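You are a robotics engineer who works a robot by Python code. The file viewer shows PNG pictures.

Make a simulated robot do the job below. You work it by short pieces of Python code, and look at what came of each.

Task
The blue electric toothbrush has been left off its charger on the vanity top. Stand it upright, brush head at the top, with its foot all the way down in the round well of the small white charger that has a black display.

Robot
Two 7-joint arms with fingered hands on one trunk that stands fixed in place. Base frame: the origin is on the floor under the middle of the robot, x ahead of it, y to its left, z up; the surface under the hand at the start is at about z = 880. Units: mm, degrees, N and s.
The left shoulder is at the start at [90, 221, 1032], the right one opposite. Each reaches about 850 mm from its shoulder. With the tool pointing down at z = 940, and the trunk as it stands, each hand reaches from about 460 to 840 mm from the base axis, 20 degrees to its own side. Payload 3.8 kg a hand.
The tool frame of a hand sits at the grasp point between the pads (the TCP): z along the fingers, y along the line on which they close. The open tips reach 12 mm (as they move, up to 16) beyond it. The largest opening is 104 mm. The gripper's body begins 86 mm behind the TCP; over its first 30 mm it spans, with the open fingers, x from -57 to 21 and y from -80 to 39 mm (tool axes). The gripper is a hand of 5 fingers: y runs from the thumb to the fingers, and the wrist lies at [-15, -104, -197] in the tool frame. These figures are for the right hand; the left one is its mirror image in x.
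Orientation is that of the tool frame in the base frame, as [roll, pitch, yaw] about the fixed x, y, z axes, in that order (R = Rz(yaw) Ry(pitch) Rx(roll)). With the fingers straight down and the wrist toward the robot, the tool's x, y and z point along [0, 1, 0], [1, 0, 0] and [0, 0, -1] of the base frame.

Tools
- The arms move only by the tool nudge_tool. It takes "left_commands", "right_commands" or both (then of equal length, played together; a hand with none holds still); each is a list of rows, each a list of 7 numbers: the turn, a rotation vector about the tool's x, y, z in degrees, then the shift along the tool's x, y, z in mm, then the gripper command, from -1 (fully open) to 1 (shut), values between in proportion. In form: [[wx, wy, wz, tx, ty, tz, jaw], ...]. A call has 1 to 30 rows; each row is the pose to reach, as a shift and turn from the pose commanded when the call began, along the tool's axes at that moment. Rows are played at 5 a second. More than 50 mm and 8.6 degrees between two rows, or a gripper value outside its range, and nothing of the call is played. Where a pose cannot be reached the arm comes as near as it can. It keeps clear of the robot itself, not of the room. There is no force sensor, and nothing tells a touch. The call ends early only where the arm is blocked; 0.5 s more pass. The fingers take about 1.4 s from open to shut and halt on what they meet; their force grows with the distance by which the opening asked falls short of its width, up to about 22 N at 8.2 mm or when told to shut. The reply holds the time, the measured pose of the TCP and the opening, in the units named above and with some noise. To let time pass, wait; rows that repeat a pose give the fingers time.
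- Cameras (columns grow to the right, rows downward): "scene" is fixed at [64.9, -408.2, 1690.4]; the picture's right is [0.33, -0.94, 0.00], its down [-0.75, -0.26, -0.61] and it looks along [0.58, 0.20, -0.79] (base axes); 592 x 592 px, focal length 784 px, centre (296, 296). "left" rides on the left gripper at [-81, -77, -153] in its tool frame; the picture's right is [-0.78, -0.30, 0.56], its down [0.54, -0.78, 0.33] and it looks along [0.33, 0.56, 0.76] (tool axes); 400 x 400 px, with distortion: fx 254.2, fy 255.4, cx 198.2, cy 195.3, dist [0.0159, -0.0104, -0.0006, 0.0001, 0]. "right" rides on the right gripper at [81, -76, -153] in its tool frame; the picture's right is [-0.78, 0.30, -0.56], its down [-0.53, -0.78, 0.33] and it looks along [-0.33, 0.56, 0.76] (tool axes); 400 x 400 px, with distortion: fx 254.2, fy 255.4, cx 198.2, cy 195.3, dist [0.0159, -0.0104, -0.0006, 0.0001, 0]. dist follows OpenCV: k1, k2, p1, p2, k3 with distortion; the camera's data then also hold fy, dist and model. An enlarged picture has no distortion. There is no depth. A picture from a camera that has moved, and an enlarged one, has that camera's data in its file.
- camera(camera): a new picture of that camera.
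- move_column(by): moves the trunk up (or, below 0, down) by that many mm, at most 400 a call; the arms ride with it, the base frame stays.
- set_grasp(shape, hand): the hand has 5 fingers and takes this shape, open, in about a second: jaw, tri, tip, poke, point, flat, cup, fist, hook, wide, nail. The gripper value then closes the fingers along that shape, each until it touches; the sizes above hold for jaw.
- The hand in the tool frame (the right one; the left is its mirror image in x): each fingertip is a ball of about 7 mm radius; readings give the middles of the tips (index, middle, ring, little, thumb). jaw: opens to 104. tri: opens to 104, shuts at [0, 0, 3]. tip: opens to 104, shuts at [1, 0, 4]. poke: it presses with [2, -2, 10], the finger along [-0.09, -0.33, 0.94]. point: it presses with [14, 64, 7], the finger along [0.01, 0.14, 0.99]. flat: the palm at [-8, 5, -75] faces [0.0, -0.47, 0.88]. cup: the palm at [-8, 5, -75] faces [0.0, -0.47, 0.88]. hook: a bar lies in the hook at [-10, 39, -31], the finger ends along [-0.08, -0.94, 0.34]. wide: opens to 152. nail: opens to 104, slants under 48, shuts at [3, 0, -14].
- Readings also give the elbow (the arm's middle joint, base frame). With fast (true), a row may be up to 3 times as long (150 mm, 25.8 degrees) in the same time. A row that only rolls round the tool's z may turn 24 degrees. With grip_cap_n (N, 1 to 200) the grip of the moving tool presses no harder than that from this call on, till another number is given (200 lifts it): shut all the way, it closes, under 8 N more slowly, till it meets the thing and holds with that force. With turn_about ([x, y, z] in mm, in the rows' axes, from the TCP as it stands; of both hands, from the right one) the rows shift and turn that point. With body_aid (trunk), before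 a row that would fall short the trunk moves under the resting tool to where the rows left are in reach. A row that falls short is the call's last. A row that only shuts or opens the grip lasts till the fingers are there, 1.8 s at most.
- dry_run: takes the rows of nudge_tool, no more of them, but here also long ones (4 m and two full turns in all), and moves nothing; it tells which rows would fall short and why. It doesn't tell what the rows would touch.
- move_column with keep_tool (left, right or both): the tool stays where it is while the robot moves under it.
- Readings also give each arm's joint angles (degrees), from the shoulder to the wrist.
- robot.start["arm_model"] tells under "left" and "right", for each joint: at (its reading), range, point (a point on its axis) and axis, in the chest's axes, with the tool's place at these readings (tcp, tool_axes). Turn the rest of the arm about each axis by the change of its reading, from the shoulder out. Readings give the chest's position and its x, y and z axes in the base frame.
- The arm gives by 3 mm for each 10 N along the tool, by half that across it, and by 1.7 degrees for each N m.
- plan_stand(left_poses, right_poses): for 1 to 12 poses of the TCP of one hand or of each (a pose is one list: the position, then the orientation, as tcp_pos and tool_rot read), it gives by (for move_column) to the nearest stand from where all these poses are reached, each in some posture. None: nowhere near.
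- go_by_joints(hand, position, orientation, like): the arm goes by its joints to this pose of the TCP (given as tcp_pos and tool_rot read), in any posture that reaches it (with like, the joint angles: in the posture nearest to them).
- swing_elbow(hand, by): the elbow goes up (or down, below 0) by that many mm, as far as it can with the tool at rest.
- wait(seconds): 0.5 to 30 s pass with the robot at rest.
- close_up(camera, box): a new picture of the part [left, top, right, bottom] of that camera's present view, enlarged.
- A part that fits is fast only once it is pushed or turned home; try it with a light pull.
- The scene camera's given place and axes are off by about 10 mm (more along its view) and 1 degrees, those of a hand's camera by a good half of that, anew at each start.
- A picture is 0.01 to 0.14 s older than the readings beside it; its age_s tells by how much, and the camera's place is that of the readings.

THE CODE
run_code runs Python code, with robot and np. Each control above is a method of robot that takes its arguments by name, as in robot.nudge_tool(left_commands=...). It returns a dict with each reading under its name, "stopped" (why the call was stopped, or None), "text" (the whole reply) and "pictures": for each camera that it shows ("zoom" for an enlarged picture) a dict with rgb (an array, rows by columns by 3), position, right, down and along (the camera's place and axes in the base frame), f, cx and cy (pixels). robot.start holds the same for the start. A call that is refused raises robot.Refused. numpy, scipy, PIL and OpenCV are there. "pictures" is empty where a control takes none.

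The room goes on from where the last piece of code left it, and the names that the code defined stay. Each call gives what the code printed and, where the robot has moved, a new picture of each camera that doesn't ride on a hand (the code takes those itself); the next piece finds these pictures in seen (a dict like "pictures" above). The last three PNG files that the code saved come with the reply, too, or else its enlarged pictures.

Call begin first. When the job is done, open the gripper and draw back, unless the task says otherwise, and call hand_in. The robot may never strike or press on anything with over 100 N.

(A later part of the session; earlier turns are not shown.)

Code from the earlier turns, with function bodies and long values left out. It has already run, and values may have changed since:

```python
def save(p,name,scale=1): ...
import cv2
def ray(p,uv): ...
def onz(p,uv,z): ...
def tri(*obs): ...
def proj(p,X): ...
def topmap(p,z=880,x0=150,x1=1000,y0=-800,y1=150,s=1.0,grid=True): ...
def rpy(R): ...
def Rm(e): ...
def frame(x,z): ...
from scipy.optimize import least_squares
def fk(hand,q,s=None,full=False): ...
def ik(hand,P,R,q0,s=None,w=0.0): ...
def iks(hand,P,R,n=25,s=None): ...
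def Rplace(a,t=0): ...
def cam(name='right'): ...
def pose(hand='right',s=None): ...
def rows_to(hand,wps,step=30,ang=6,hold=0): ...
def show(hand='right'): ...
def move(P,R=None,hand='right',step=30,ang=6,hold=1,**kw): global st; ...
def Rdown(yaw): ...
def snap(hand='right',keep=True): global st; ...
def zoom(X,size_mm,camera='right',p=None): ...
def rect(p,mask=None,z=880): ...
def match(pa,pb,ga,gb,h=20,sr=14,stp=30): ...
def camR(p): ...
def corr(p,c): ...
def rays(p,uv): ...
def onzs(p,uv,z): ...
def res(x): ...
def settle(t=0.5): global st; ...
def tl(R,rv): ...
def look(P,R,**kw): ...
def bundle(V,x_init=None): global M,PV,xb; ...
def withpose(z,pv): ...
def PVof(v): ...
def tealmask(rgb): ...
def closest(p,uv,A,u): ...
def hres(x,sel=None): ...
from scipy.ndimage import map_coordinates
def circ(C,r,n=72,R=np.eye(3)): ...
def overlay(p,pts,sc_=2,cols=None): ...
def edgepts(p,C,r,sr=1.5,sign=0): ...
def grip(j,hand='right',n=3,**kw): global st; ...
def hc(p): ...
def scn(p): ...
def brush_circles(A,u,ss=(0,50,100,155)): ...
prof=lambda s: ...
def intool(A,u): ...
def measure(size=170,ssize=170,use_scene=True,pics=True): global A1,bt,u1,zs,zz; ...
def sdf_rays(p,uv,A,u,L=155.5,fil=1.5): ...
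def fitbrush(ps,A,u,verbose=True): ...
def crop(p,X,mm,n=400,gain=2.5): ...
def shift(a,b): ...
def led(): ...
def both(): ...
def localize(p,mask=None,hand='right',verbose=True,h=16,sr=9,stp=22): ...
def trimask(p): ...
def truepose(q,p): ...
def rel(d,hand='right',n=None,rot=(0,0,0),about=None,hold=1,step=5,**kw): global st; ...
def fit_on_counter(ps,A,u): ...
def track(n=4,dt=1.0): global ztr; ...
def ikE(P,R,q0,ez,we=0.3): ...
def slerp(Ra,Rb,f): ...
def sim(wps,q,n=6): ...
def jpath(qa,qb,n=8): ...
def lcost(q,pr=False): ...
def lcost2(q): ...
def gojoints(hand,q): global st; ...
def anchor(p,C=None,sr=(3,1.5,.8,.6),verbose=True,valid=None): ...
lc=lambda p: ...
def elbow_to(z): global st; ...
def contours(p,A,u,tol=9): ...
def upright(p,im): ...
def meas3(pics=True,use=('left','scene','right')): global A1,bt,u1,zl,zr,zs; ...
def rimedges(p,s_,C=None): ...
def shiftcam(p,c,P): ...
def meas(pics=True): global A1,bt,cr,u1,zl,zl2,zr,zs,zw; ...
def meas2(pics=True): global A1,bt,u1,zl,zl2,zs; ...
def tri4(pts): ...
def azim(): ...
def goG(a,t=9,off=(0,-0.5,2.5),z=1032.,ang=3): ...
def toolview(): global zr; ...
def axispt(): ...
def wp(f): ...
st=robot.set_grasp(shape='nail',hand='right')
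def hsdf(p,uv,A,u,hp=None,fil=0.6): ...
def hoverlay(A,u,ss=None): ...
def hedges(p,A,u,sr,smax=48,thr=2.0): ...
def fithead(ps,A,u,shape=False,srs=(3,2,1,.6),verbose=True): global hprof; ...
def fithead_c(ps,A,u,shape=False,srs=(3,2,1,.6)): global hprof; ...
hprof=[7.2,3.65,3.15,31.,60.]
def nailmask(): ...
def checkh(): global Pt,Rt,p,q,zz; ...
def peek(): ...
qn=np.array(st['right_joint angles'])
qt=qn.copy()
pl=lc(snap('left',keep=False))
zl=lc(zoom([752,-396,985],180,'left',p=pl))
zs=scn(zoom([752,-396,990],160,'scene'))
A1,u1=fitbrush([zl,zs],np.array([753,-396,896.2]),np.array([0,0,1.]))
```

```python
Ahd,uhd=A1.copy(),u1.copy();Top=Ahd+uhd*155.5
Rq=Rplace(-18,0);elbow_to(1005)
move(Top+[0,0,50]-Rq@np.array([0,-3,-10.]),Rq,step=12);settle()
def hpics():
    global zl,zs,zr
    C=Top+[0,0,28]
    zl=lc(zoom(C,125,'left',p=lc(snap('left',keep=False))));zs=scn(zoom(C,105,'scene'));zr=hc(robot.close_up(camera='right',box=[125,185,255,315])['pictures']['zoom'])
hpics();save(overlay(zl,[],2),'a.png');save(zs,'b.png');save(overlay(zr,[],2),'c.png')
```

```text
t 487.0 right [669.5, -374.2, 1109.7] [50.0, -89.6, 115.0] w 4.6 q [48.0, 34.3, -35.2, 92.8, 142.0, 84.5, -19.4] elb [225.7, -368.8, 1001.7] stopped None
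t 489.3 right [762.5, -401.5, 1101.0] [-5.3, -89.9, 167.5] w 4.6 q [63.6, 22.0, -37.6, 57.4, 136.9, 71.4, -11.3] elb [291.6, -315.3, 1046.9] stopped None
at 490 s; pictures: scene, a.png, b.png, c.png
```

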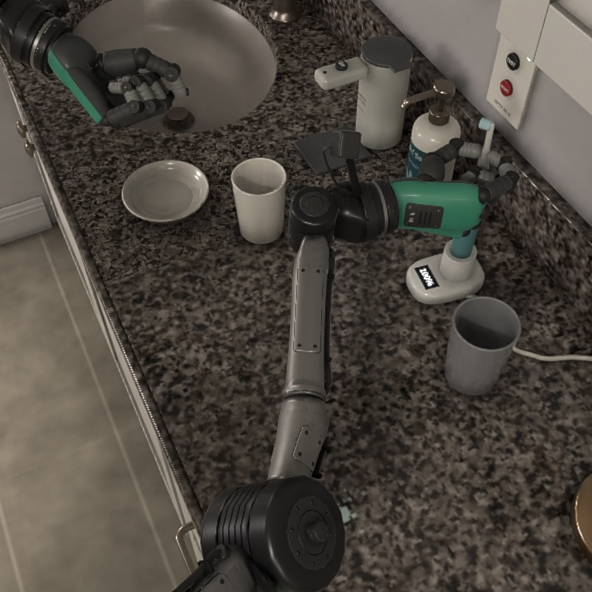

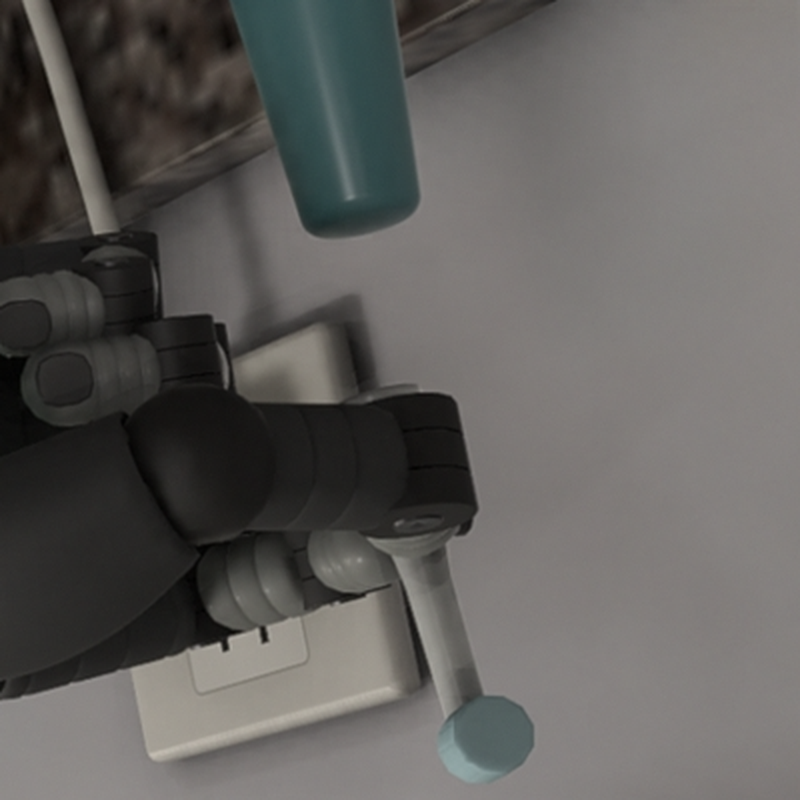

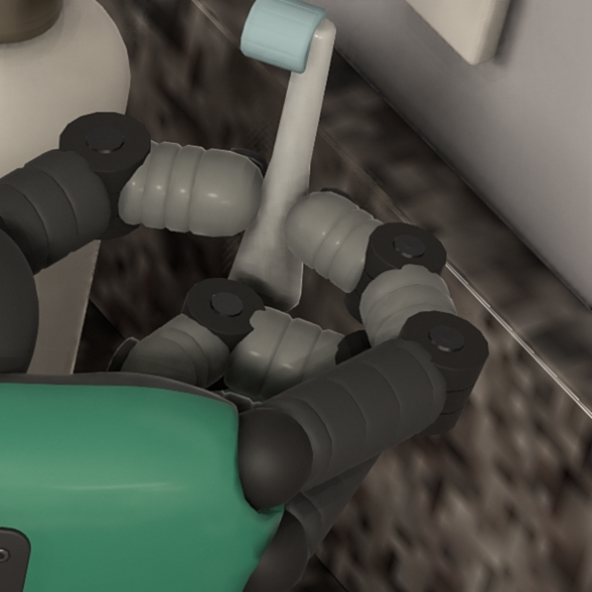

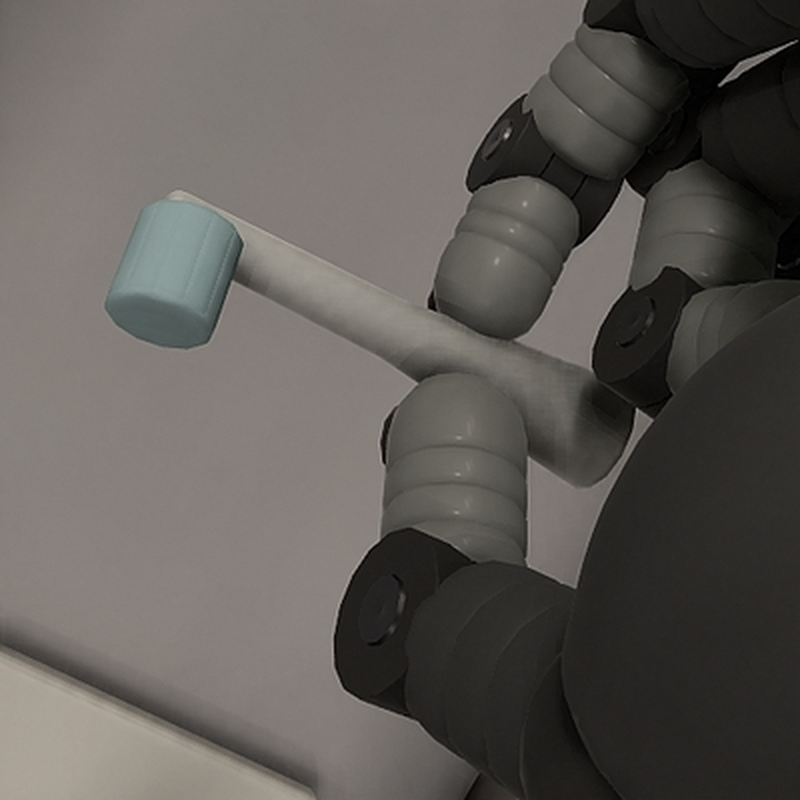

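```python
def hedges2(p,A,u,sr,ranges,base=(-1.2,1.2),thr=1.5):
    f_=cv2.GaussianBlur(p['rgb'].astype(np.float32),(0,0),0.7);mmpp=np.linalg.norm(A-p['position'])/p['f']
    v=A+u*25-p['position'];n=np.cross(u,v);n/=np.linalg.norm(n);m=np.cross(n,u);X=[];D_=[]
    for a,b,sgs in ranges:
        for s in np.arange(a,b,.7):
            r_=np.interp(s,[0,hprof[3],hprof[4]],hprof[:3])
            for sg in sgs: X.append(A+u*s+sg*n*r_);D_.append(sg*n)
    if base:
        for a in np.linspace(base[0],base[1],12):
            c=[A+hprof[0]*(np.sin(a)*n+k_*np.cos(a)*m) for k_ in(1,-1)]
            uu=proj(p,np.array(c+[A+u*20]));dirn=proj(p,A)[0]-uu[2]
            X.append(c[int((uu[1]-uu[0])@dirn>0)]);D_.append(-u)
    X=np.array(X);D_=np.array(D_);uv=proj(p,X);N=proj(p,X+D_*.5)-uv;N/=np.linalg.norm(N,axis=1)[:,None]
    ts=np.arange(-sr/mmpp,sr/mmpp,.25);UV=uv[None]+ts[:,None,None]*N[None]
    I=np.stack([map_coordinates(f_[...,c],[UV[...,1]-.5,UV[...,0]-.5],order=1,mode='nearest') for c in range(3)],-1)
    G_=np.linalg.norm(np.gradient(I,axis=0),axis=-1)*4/3**.5;k=G_.argmax(0);j=np.arange(len(X));W=f_.shape[0]
    w=(G_[k,j]>thr)&(k>0)&(k<len(ts)-1)&(uv>3).all(1)&(uv<W-3).all(1)
    return UV[k,j][w]
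# first guess from picked points
def f(x):
    A=x[:3];u=np.r_[x[3:5]/60,1];u/=np.linalg.norm(u)
    return np.r_[proj(zs,A+u*60)[0]-[323,27],proj(zs,A)[0]-[266,286],(proj(zl,A)[0]*2-[381,396]),closest(zl,[(214,290),(230.5,350)],A,u)[1]*6]
o=least_squares(f,np.r_[Top+[0,0,28],0,0]);Ak=o.x[:3];uk=np.r_[o.x[3:5]/60,1];uk/=np.linalg.norm(uk);print(Ak-Top,uk*100,o.fun)
crh=np.array([0,0,-6.,0,0,0])
def fithead3(A,u,srs=(1.2,.8,.6),pics=True):
    global Ak,uk
    for sr in srs:
        El=hedges2(zl,A,u,sr,[(28,48,(1,-1))],(-.7,.7));Es=hedges2(zs,A,u,sr,[(1.5,10,(1,-1)),(30,46,(1,-1))],None)
        B=frame(u,[1,0,0])
        def g(x):
            uu=u+B[:,1]*x[2]/40+B[:,2]*x[3]/40;uu/=np.linalg.norm(uu)
            return A+u*(22+x[4])+B[:,1]*x[0]+B[:,2]*x[1]-uu*22,uu
        o=least_squares(lambda x:np.concatenate([hsdf(zl,El,*g(x)),hsdf(zs,Es,*g(x)),x*.05]),np.zeros(5),loss='cauchy',f_scale=.2,max_nfev=25);A,u=g(o.x)
    Ak,uk=A,u;print('n',len(El),len(Es),np.median(np.abs(o.fun)).round(2),'base-top',Ak-Top,'axis',uk*100)
    if pics:
        bc=hoverlay(Ak,uk)+[circ(Top,8.6,40)]
        im=overlay(zl,bc,2)
        for e in El: cv2.circle(im,(int(e[0]*2),int(e[1]*2)),1,(0,255,255),-1)
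        save(upright(zl,im),'a.png');im=overlay(zs,bc,1)
        for e in Es: cv2.circle(im,(int(e[0]),int(e[1])),1,(0,255,255),-1)
        save(im,'b.png');save(overlay(zr,[],2),'c.png')
fithead3(Ak,uk)
```

```text
[-2.89 -1.39 27.64] [ 3.03  1.94 99.94] [-0.48  2.57 -2.37  4.95  2.94  4.96  2.22  0.59]
n 68 70 0.07 base-top [-4.59 -1.41 28.6 ] axis [ 6.97  3.06 99.71]
at 490 s; pictures: a.png, b.png, c.png
```

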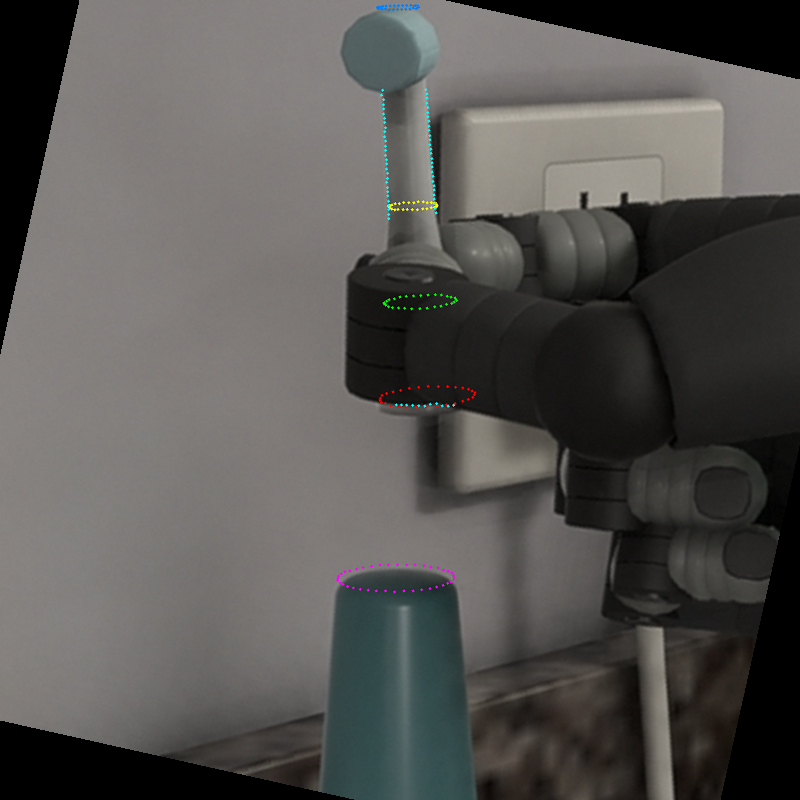

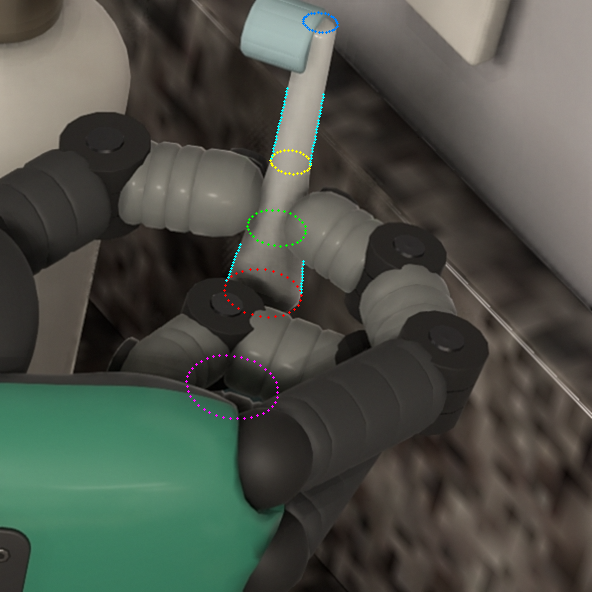

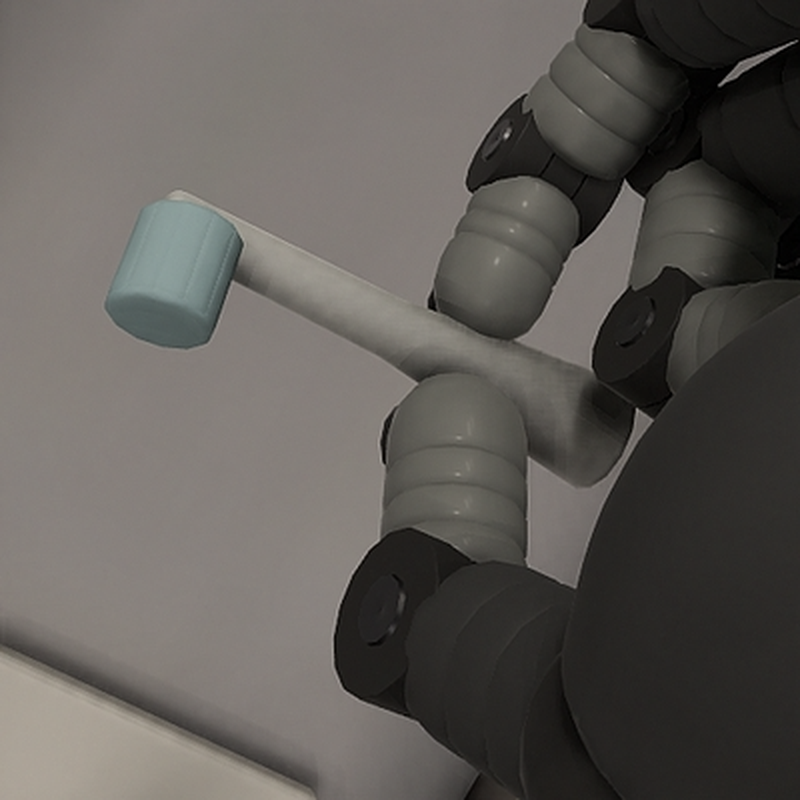

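```python
def tuft(p,A,u):
    m=tealmask(p['rgb']);f_=p['rgb'].astype(float);m=(((f_[...,1]+f_[...,2])/2-f_[...,0])>8).astype(np.uint8)
    n,lab=cv2.connectedComponents(cv2.morphologyEx(m,cv2.MORPH_OPEN,np.ones((3,3))));uv=proj(p,A+u*54)[0].astype(int);l=lab[uv[1],uv[0]]
    if l==0: return None
    ys,xs=np.nonzero(lab==l);s,d=closest(p,np.c_[xs+.5,ys+.5],A,u);return s.mean(),d.mean()
Ak=Ak-uk*1.8;tf0=tuft(zl,Ak,uk);print(tf0)
def fithead3(A,u,srs=(2,1.2,.8,.6),pics=True):
    global Ak,uk
    for sr in srs:
        t=tuft(zl,A,u)
        if t: A=A+u*(t[0]-tf0[0])
        El=hedges2(zl,A,u,sr,[(29,47,(1,-1))],None);Es=hedges2(zs,A,u,sr,[(1.5,10,(1,-1)),(30,46,(1,-1))],None)
        B=frame(u,[1,0,0])
        def g(x):
            uu=u+B[:,1]*x[2]/40+B[:,2]*x[3]/40;uu/=np.linalg.norm(uu)
            return A+u*22+B[:,1]*x[0]+B[:,2]*x[1]-uu*22,uu
        o=least_squares(lambda x:np.concatenate([hsdf(zl,El,*g(x)),hsdf(zs,Es,*g(x)),x*.05]),np.zeros(4),loss='cauchy',f_scale=sr/4,max_nfev=25);A,u=g(o.x)
    Ak,uk=A,u;print('n',len(El),len(Es),np.median(np.abs(o.fun)).round(2),'base-top',Ak-Top,'axis',uk*100,'tuft',t)
    if pics:
        bc=hoverlay(Ak,uk)+[circ(Top,8.6,40)]
        save(upright(zl,overlay(zl,bc,2)),'a.png');save(overlay(zs,bc,1),'b.png');save(overlay(zr,[],2),'c.png')
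def hstep(gap,off=(0,0),straight=True):
    P0,R0=pose();a=R0.T@(Ak-P0);v=R0.T@uk
    rv=np.degrees(np.cross(uk,uhd)) if straight else np.zeros(3);d=Top+np.r_[off,gap]-Ak
    rel(d,rot=rv,about=Ak,step=4);settle();P,R=pose();hpics();fithead3(P+R@a,R@v)
hstep(7)
```

```text
(np.float64(55.53103711809903), np.float64(-1.4234757560341473))
t 491.3 right [764.6, -400.7, 1081.1] [-42.2, -85.9, -155.5] w 4.5 q [62.7, 20.5, -37.7, 54.0, 134.0, 70.0, -3.8] elb [287.9, -305.5, 1040.4] stopped None
n 52 70 0.08 base-top [-0.88  0.55  7.17] axis [-0.89 -1.93 99.98] tuft (np.float64(55.52499401280266), np.float64(-1.5590340897132258))
at 492 s; pictures: scene, a.png, b.png, c.png
```

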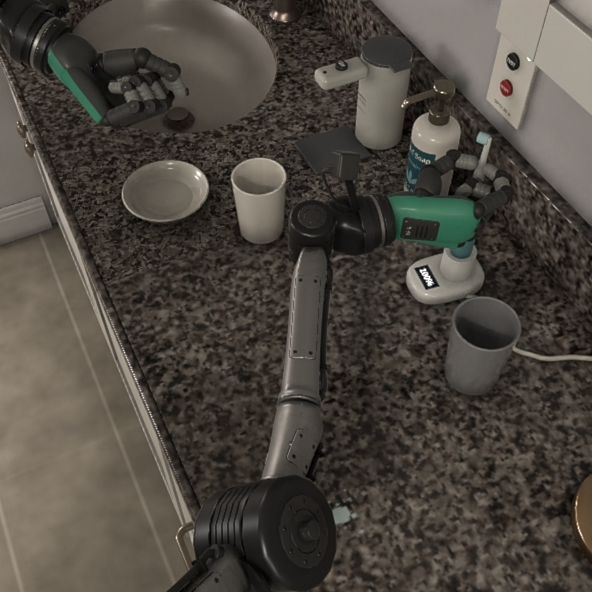

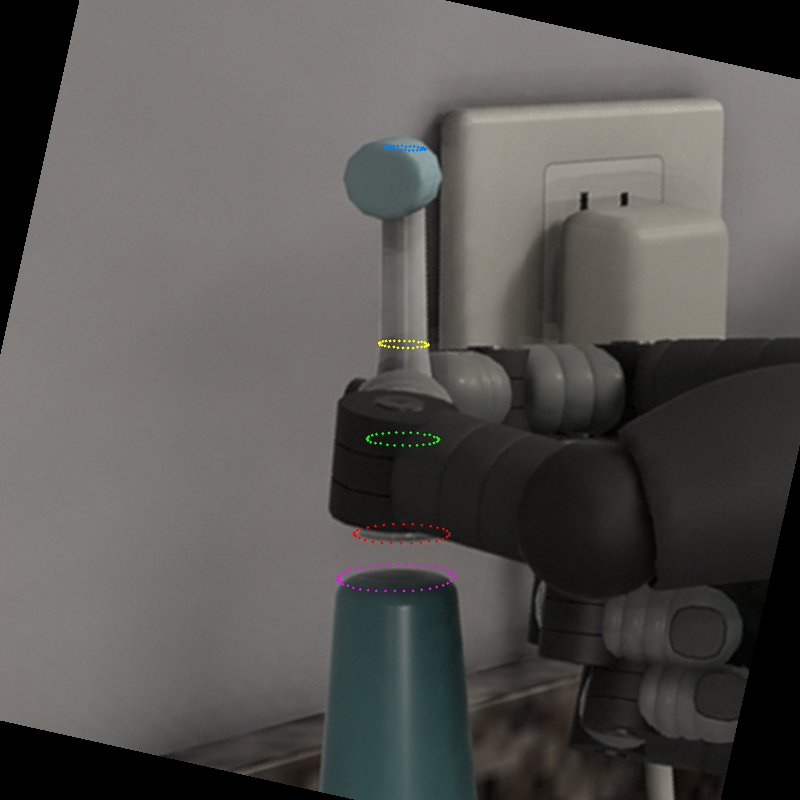

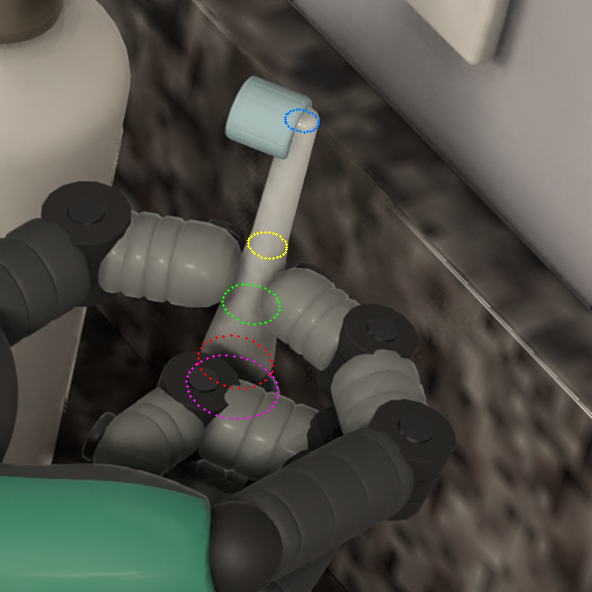

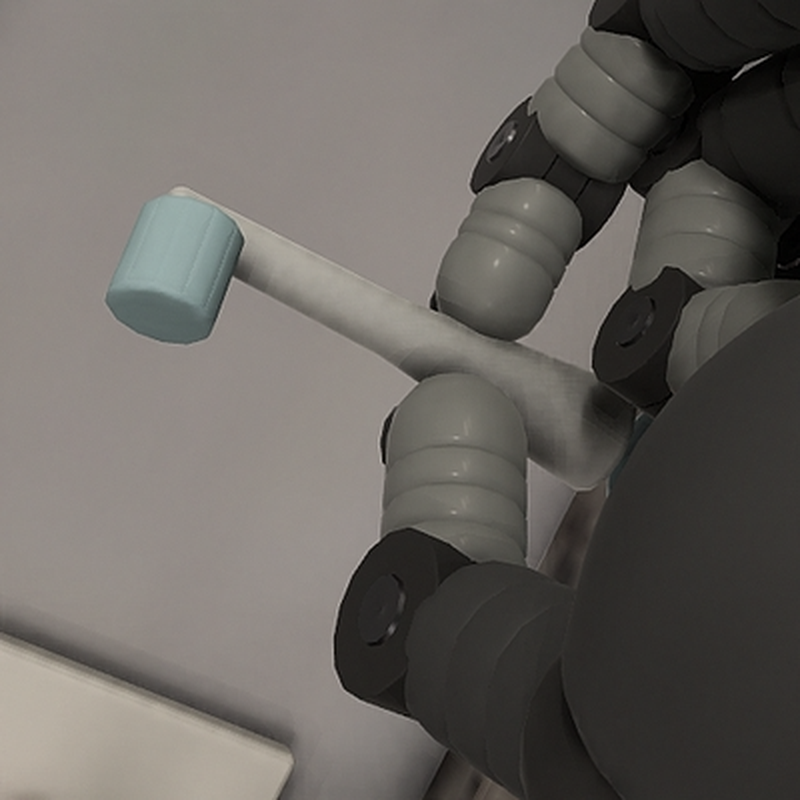

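```python
hstep(2.0)
```

```text
t 492.5 right [766.4, -401.6, 1077.6] [-28.9, -87.3, -169.0] w 4.5 q [63.0, 20.2, -38.2, 52.6, 133.3, 69.5, -4.1] elb [291.5, -305.4, 1041.8] stopped None
n 52 70 0.08 base-top [1.13 0.32 2.5 ] axis [  0.18   0.08 100.  ] tuft (np.float64(55.52398836624169), np.float64(-1.7391199712955565))
at 493 s; pictures: scene, a.png, b.png, c.png
```

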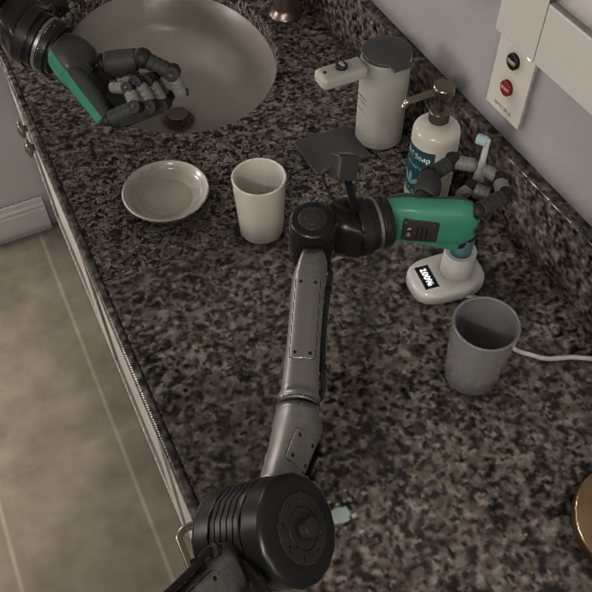

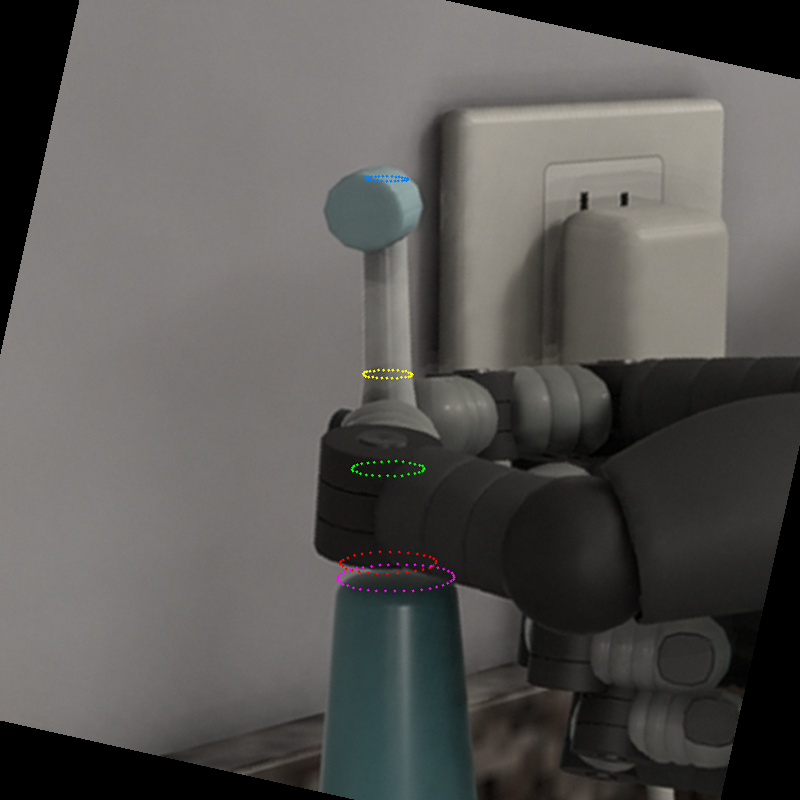

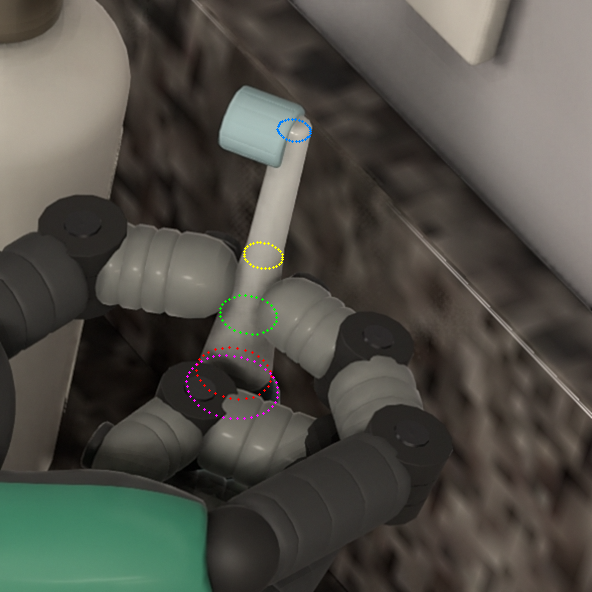

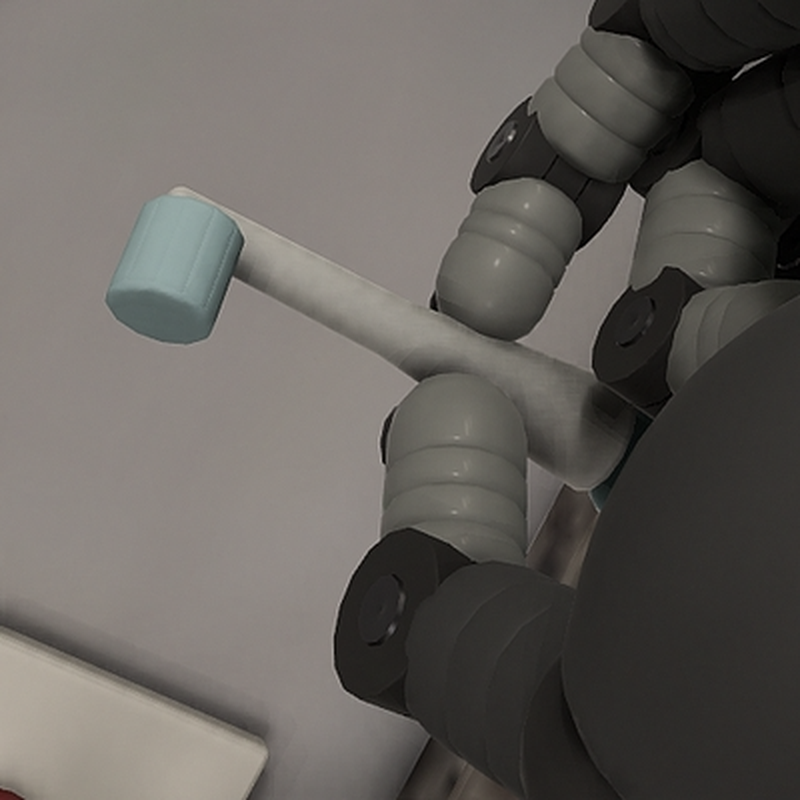

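```python
def hrel(d,pics=True):
    P0,R0=pose();a=R0.T@(Ak-P0);v=R0.T@uk
    rel(d,step=2);settle();P,R=pose();hpics();A=P+R@a
    if A[2]<Top[2]: A[2]=Top[2]
    fithead3(A,R@v,pics=pics)
hrel([-0.8,-0.2,-1.0])
```

```text
t 493.5 right [765.7, -401.3, 1076.8] [-28.9, -87.3, -169.0] w 4.5 q [62.7, 20.3, -38.2, 52.8, 133.3, 69.5, -4.0] elb [286.4, -302.6, 1040.3] stopped None
n 52 71 0.08 base-top [ 0.28 -0.07  0.83] axis [  0.88   0.03 100.  ] tuft (np.float64(55.52949824641021), np.float64(-1.6063575121240763))
at 494 s; pictures: scene, a.png, b.png, c.png
```

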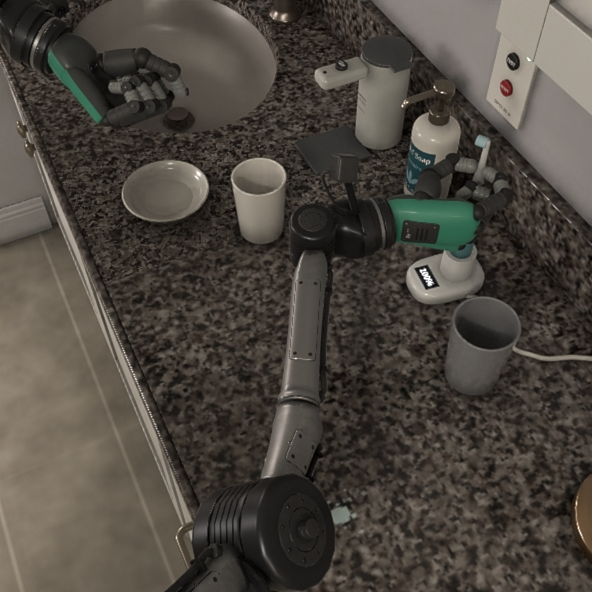

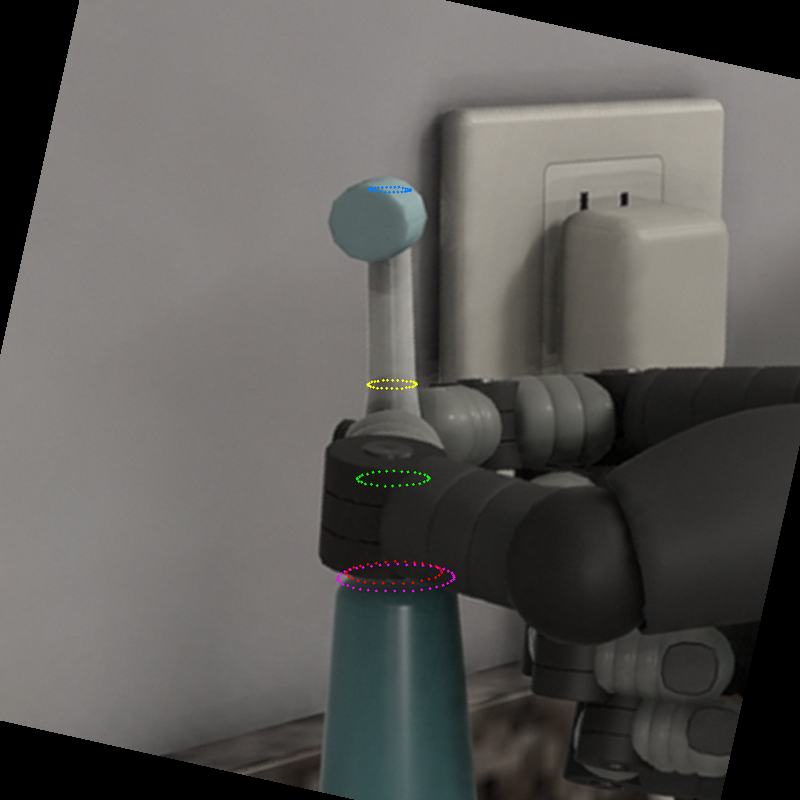

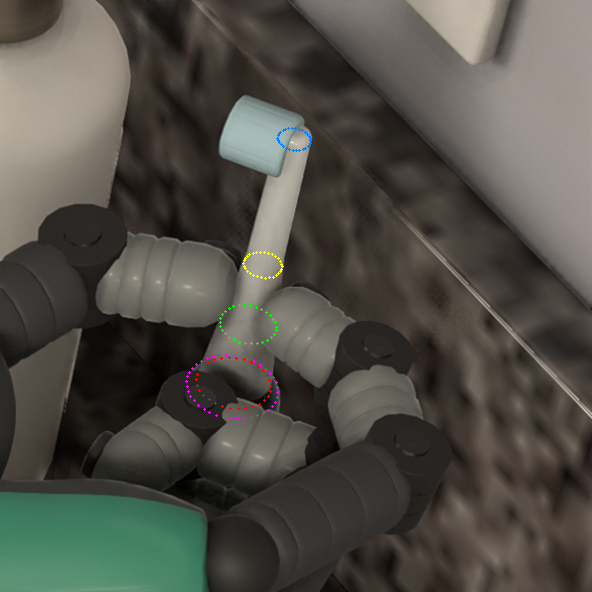

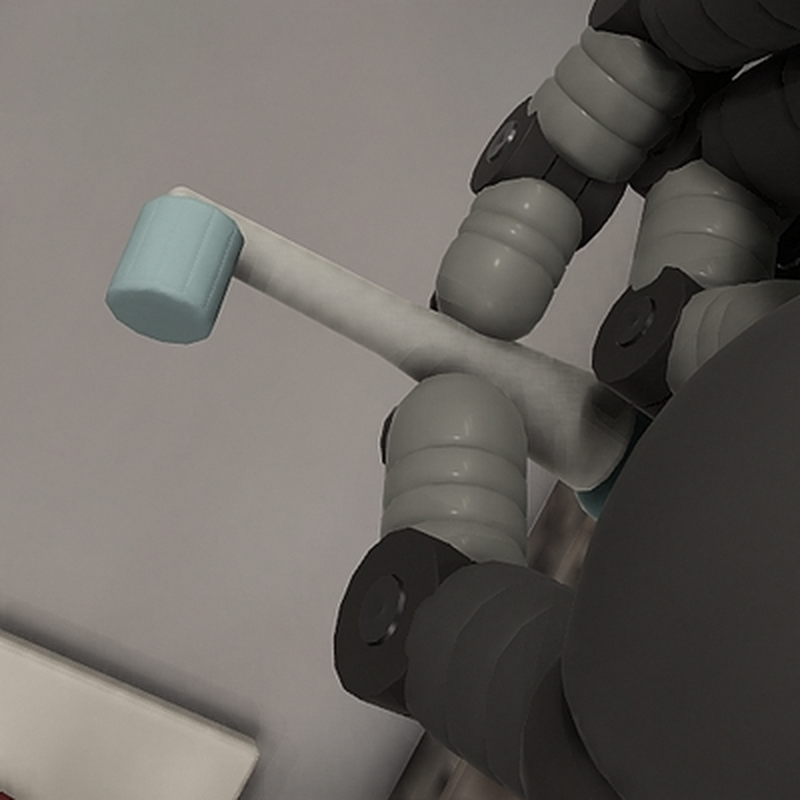

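```python
hrel([0,0,-3.0])
def handle_z():
    z=lc(zoom([752,-396,985],150,'left',p=lc(snap('left',keep=False))));f_=z['rgb'].astype(float)
    g=cv2.GaussianBlur(f_.mean(2),(0,0),1.0);out=[]
    # dark LED dot
    uv=proj(z,Ahd+uhd*67+13*np.array([.22,.97,0]))[0].astype(int);w=g[uv[1]-30:uv[1]+31,uv[0]-14:uv[0]+15];m=np.clip(np.median(w)*.7-w,0,None);ys,xs=np.mgrid[:61,:29]
    c=np.array([(xs*m).sum()/m.sum()+uv[0]-14+.5,(ys*m).sum()/m.sum()+uv[1]-30+.5]);s,d=closest(z,[c],Ahd+13*np.array([.22,.97,0]),uhd)
    return s[0].round(2),d[0].round(2),z
print(handle_z()[:2])
```

```text
t 494.9 right [765.0, -401.2, 1073.5] [-27.9, -87.2, -170.0] w 4.0 q [63.1, 21.1, -40.2, 52.8, 134.8, 70.1, -3.1] elb [286.8, -309.4, 1041.5] stopped None
n 52 69 0.08 base-top [-0.25 -0.19  0.42] axis [ -0.72   0.21 100.  ] tuft (np.float64(55.52975039816105), np.float64(-1.4942345214716166))
(np.float64(69.72), np.float64(0.4))
at 495 s; pictures: scene, a.png, b.png, c.png
```

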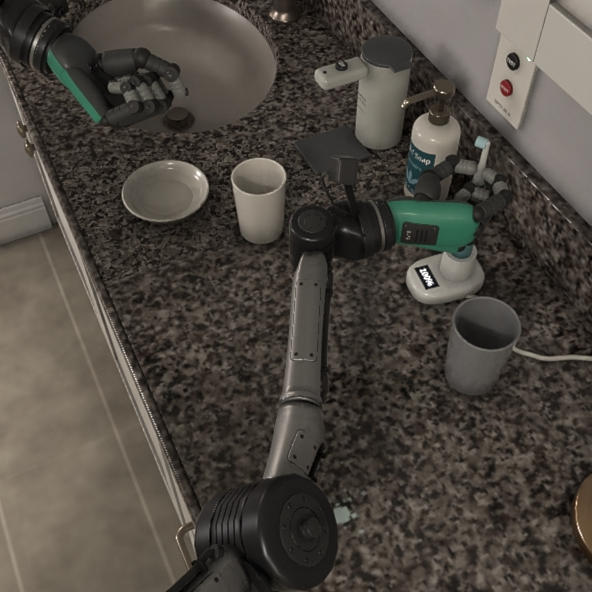

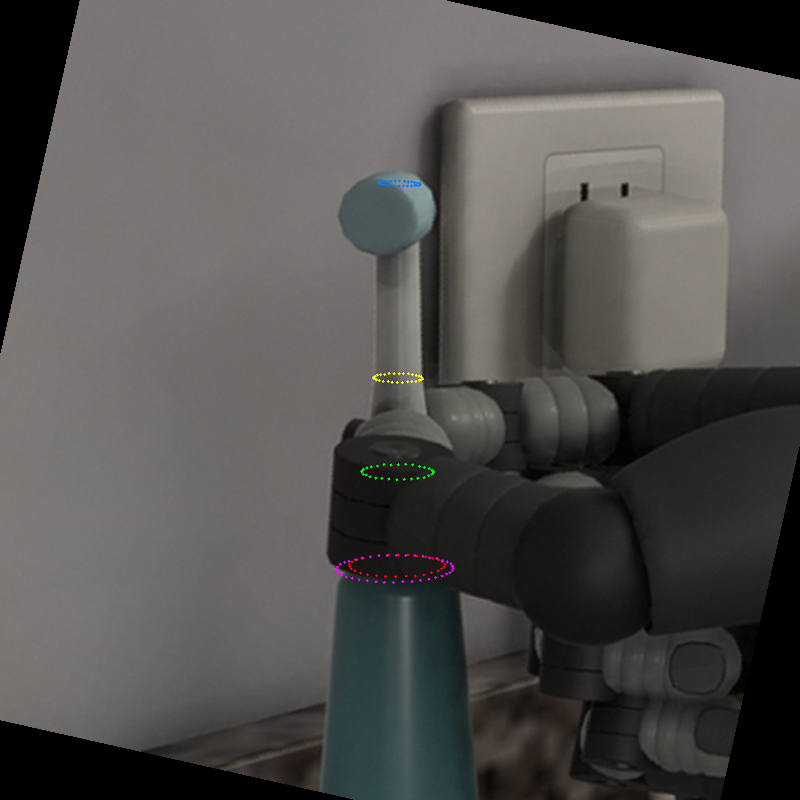

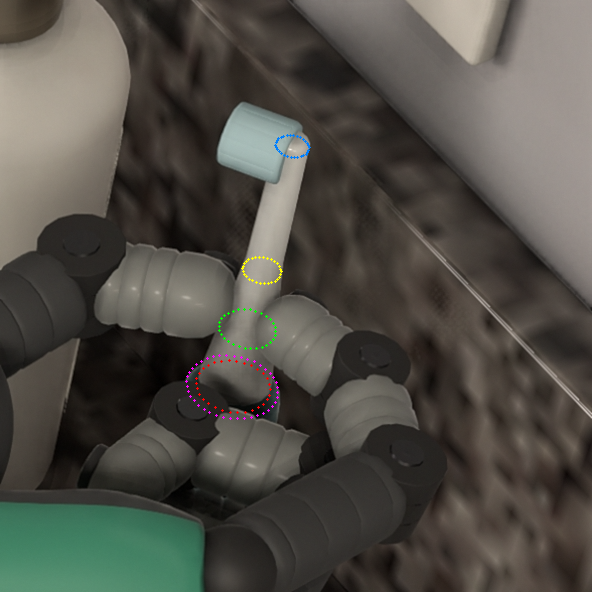

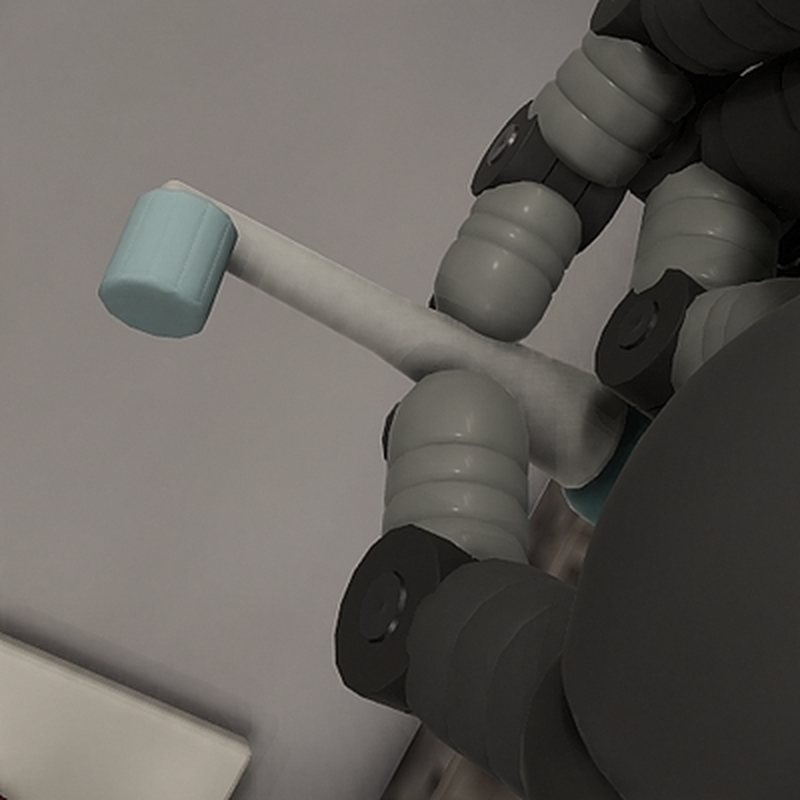

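```python
s0=handle_z()[0]
hrel([0,0,6.0]);s1,_,z=handle_z();print('handle rose',s1-s0)
```

```text
t 496.5 right [764.9, -400.7, 1078.0] [-28.9, -87.3, -169.0] w 2.7 q [63.2, 21.2, -39.9, 53.5, 134.9, 70.3, -3.8] elb [288.9, -307.2, 1042.8] stopped None
n 52 70 0.06 base-top [ 0.61 -0.79  3.14] axis [  0.56  -0.18 100.  ] tuft (np.float64(55.529503820701656), np.float64(-0.8072955119959632))
handle rose 3.030000000000001
at 497 s; pictures: scene, a.png, b.png, c.png
```

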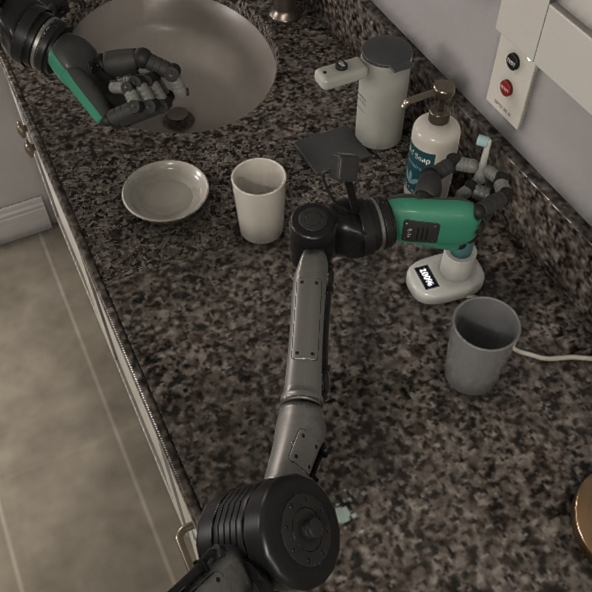

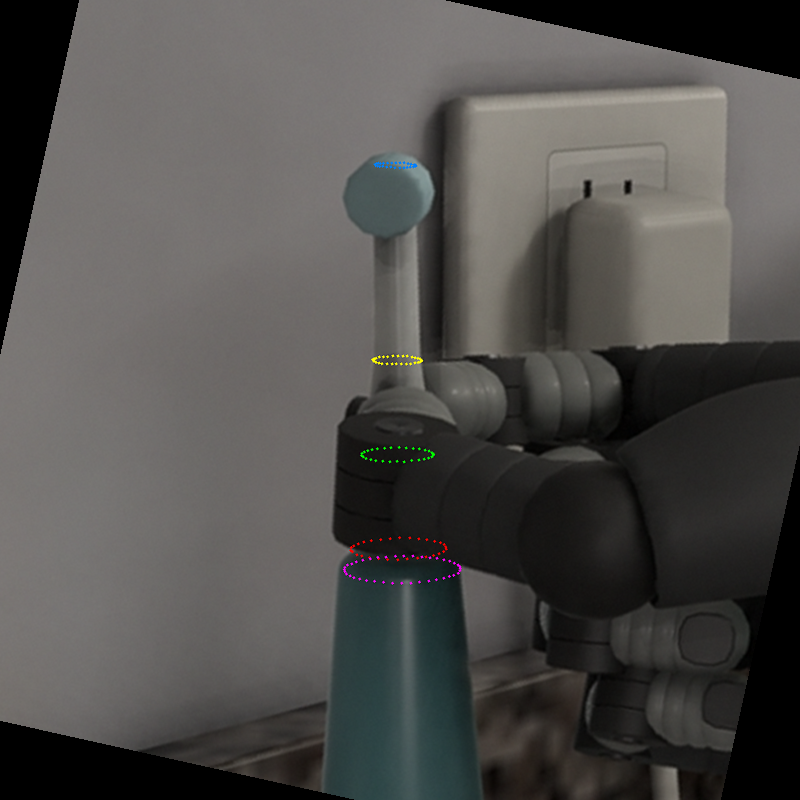

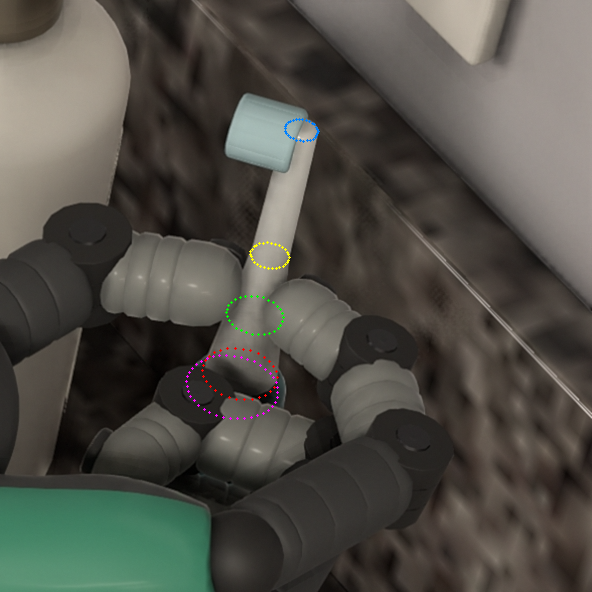

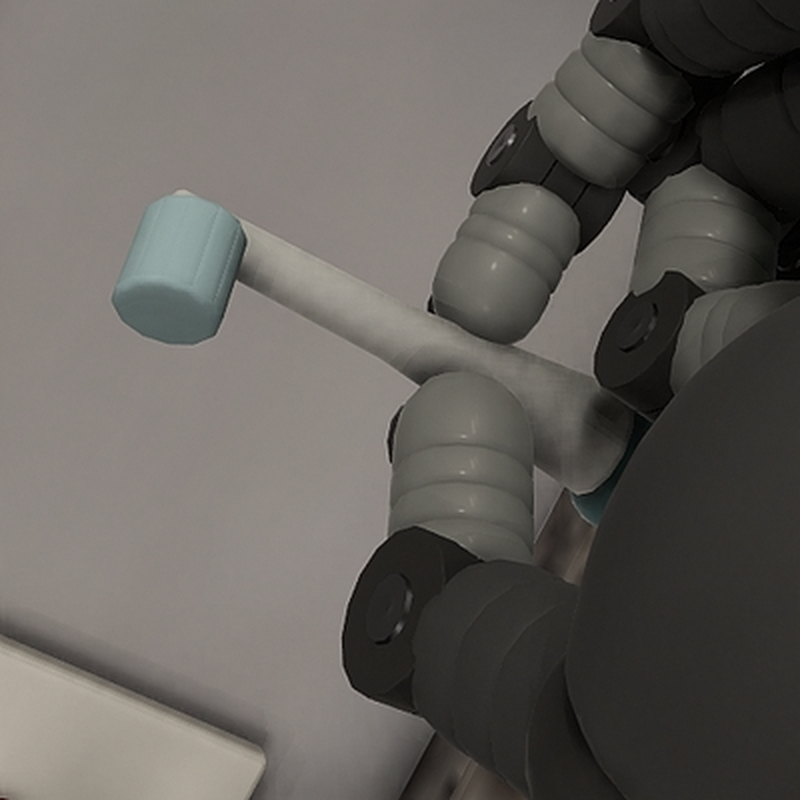

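```python
hrel([0,0,-5.0],pics=False);print('handle',handle_z()[0]-s0)
grip(0.25,n=4);settle(1.0);print('handle',handle_z()[0]-s0)
hpics();save(upright(zl,overlay(zl,[],2)),'a.png');save(zs,'b.png');save(overlay(zr,[],2),'c.png')
```

```text
t 498.0 right [764.4, -400.7, 1075.5] [-27.9, -87.2, -170.0] w 2.7 q [63.1, 21.0, -40.0, 53.0, 134.6, 70.1, -3.2] elb [288.3, -309.2, 1041.4] stopped None
n 47 68 0.05 base-top [-0.13 -0.13  1.39] axis [-3.3   0.09 99.95] tuft (np.float64(55.544259188371505), np.float64(-4.73617066630841))
handle 0.960000000000008
0.25 38.2 [[1.4, 27.1, -13.6], [-8.0, -3.9, -47.0], [-25.5, -6.4, -55.1], [-36.2, -7.6, -62.4], [1.9, -27.2, -15.4]] None
handle 0.8799999999999955
at 502 s; pictures: scene, a.png, b.png, c.png
```

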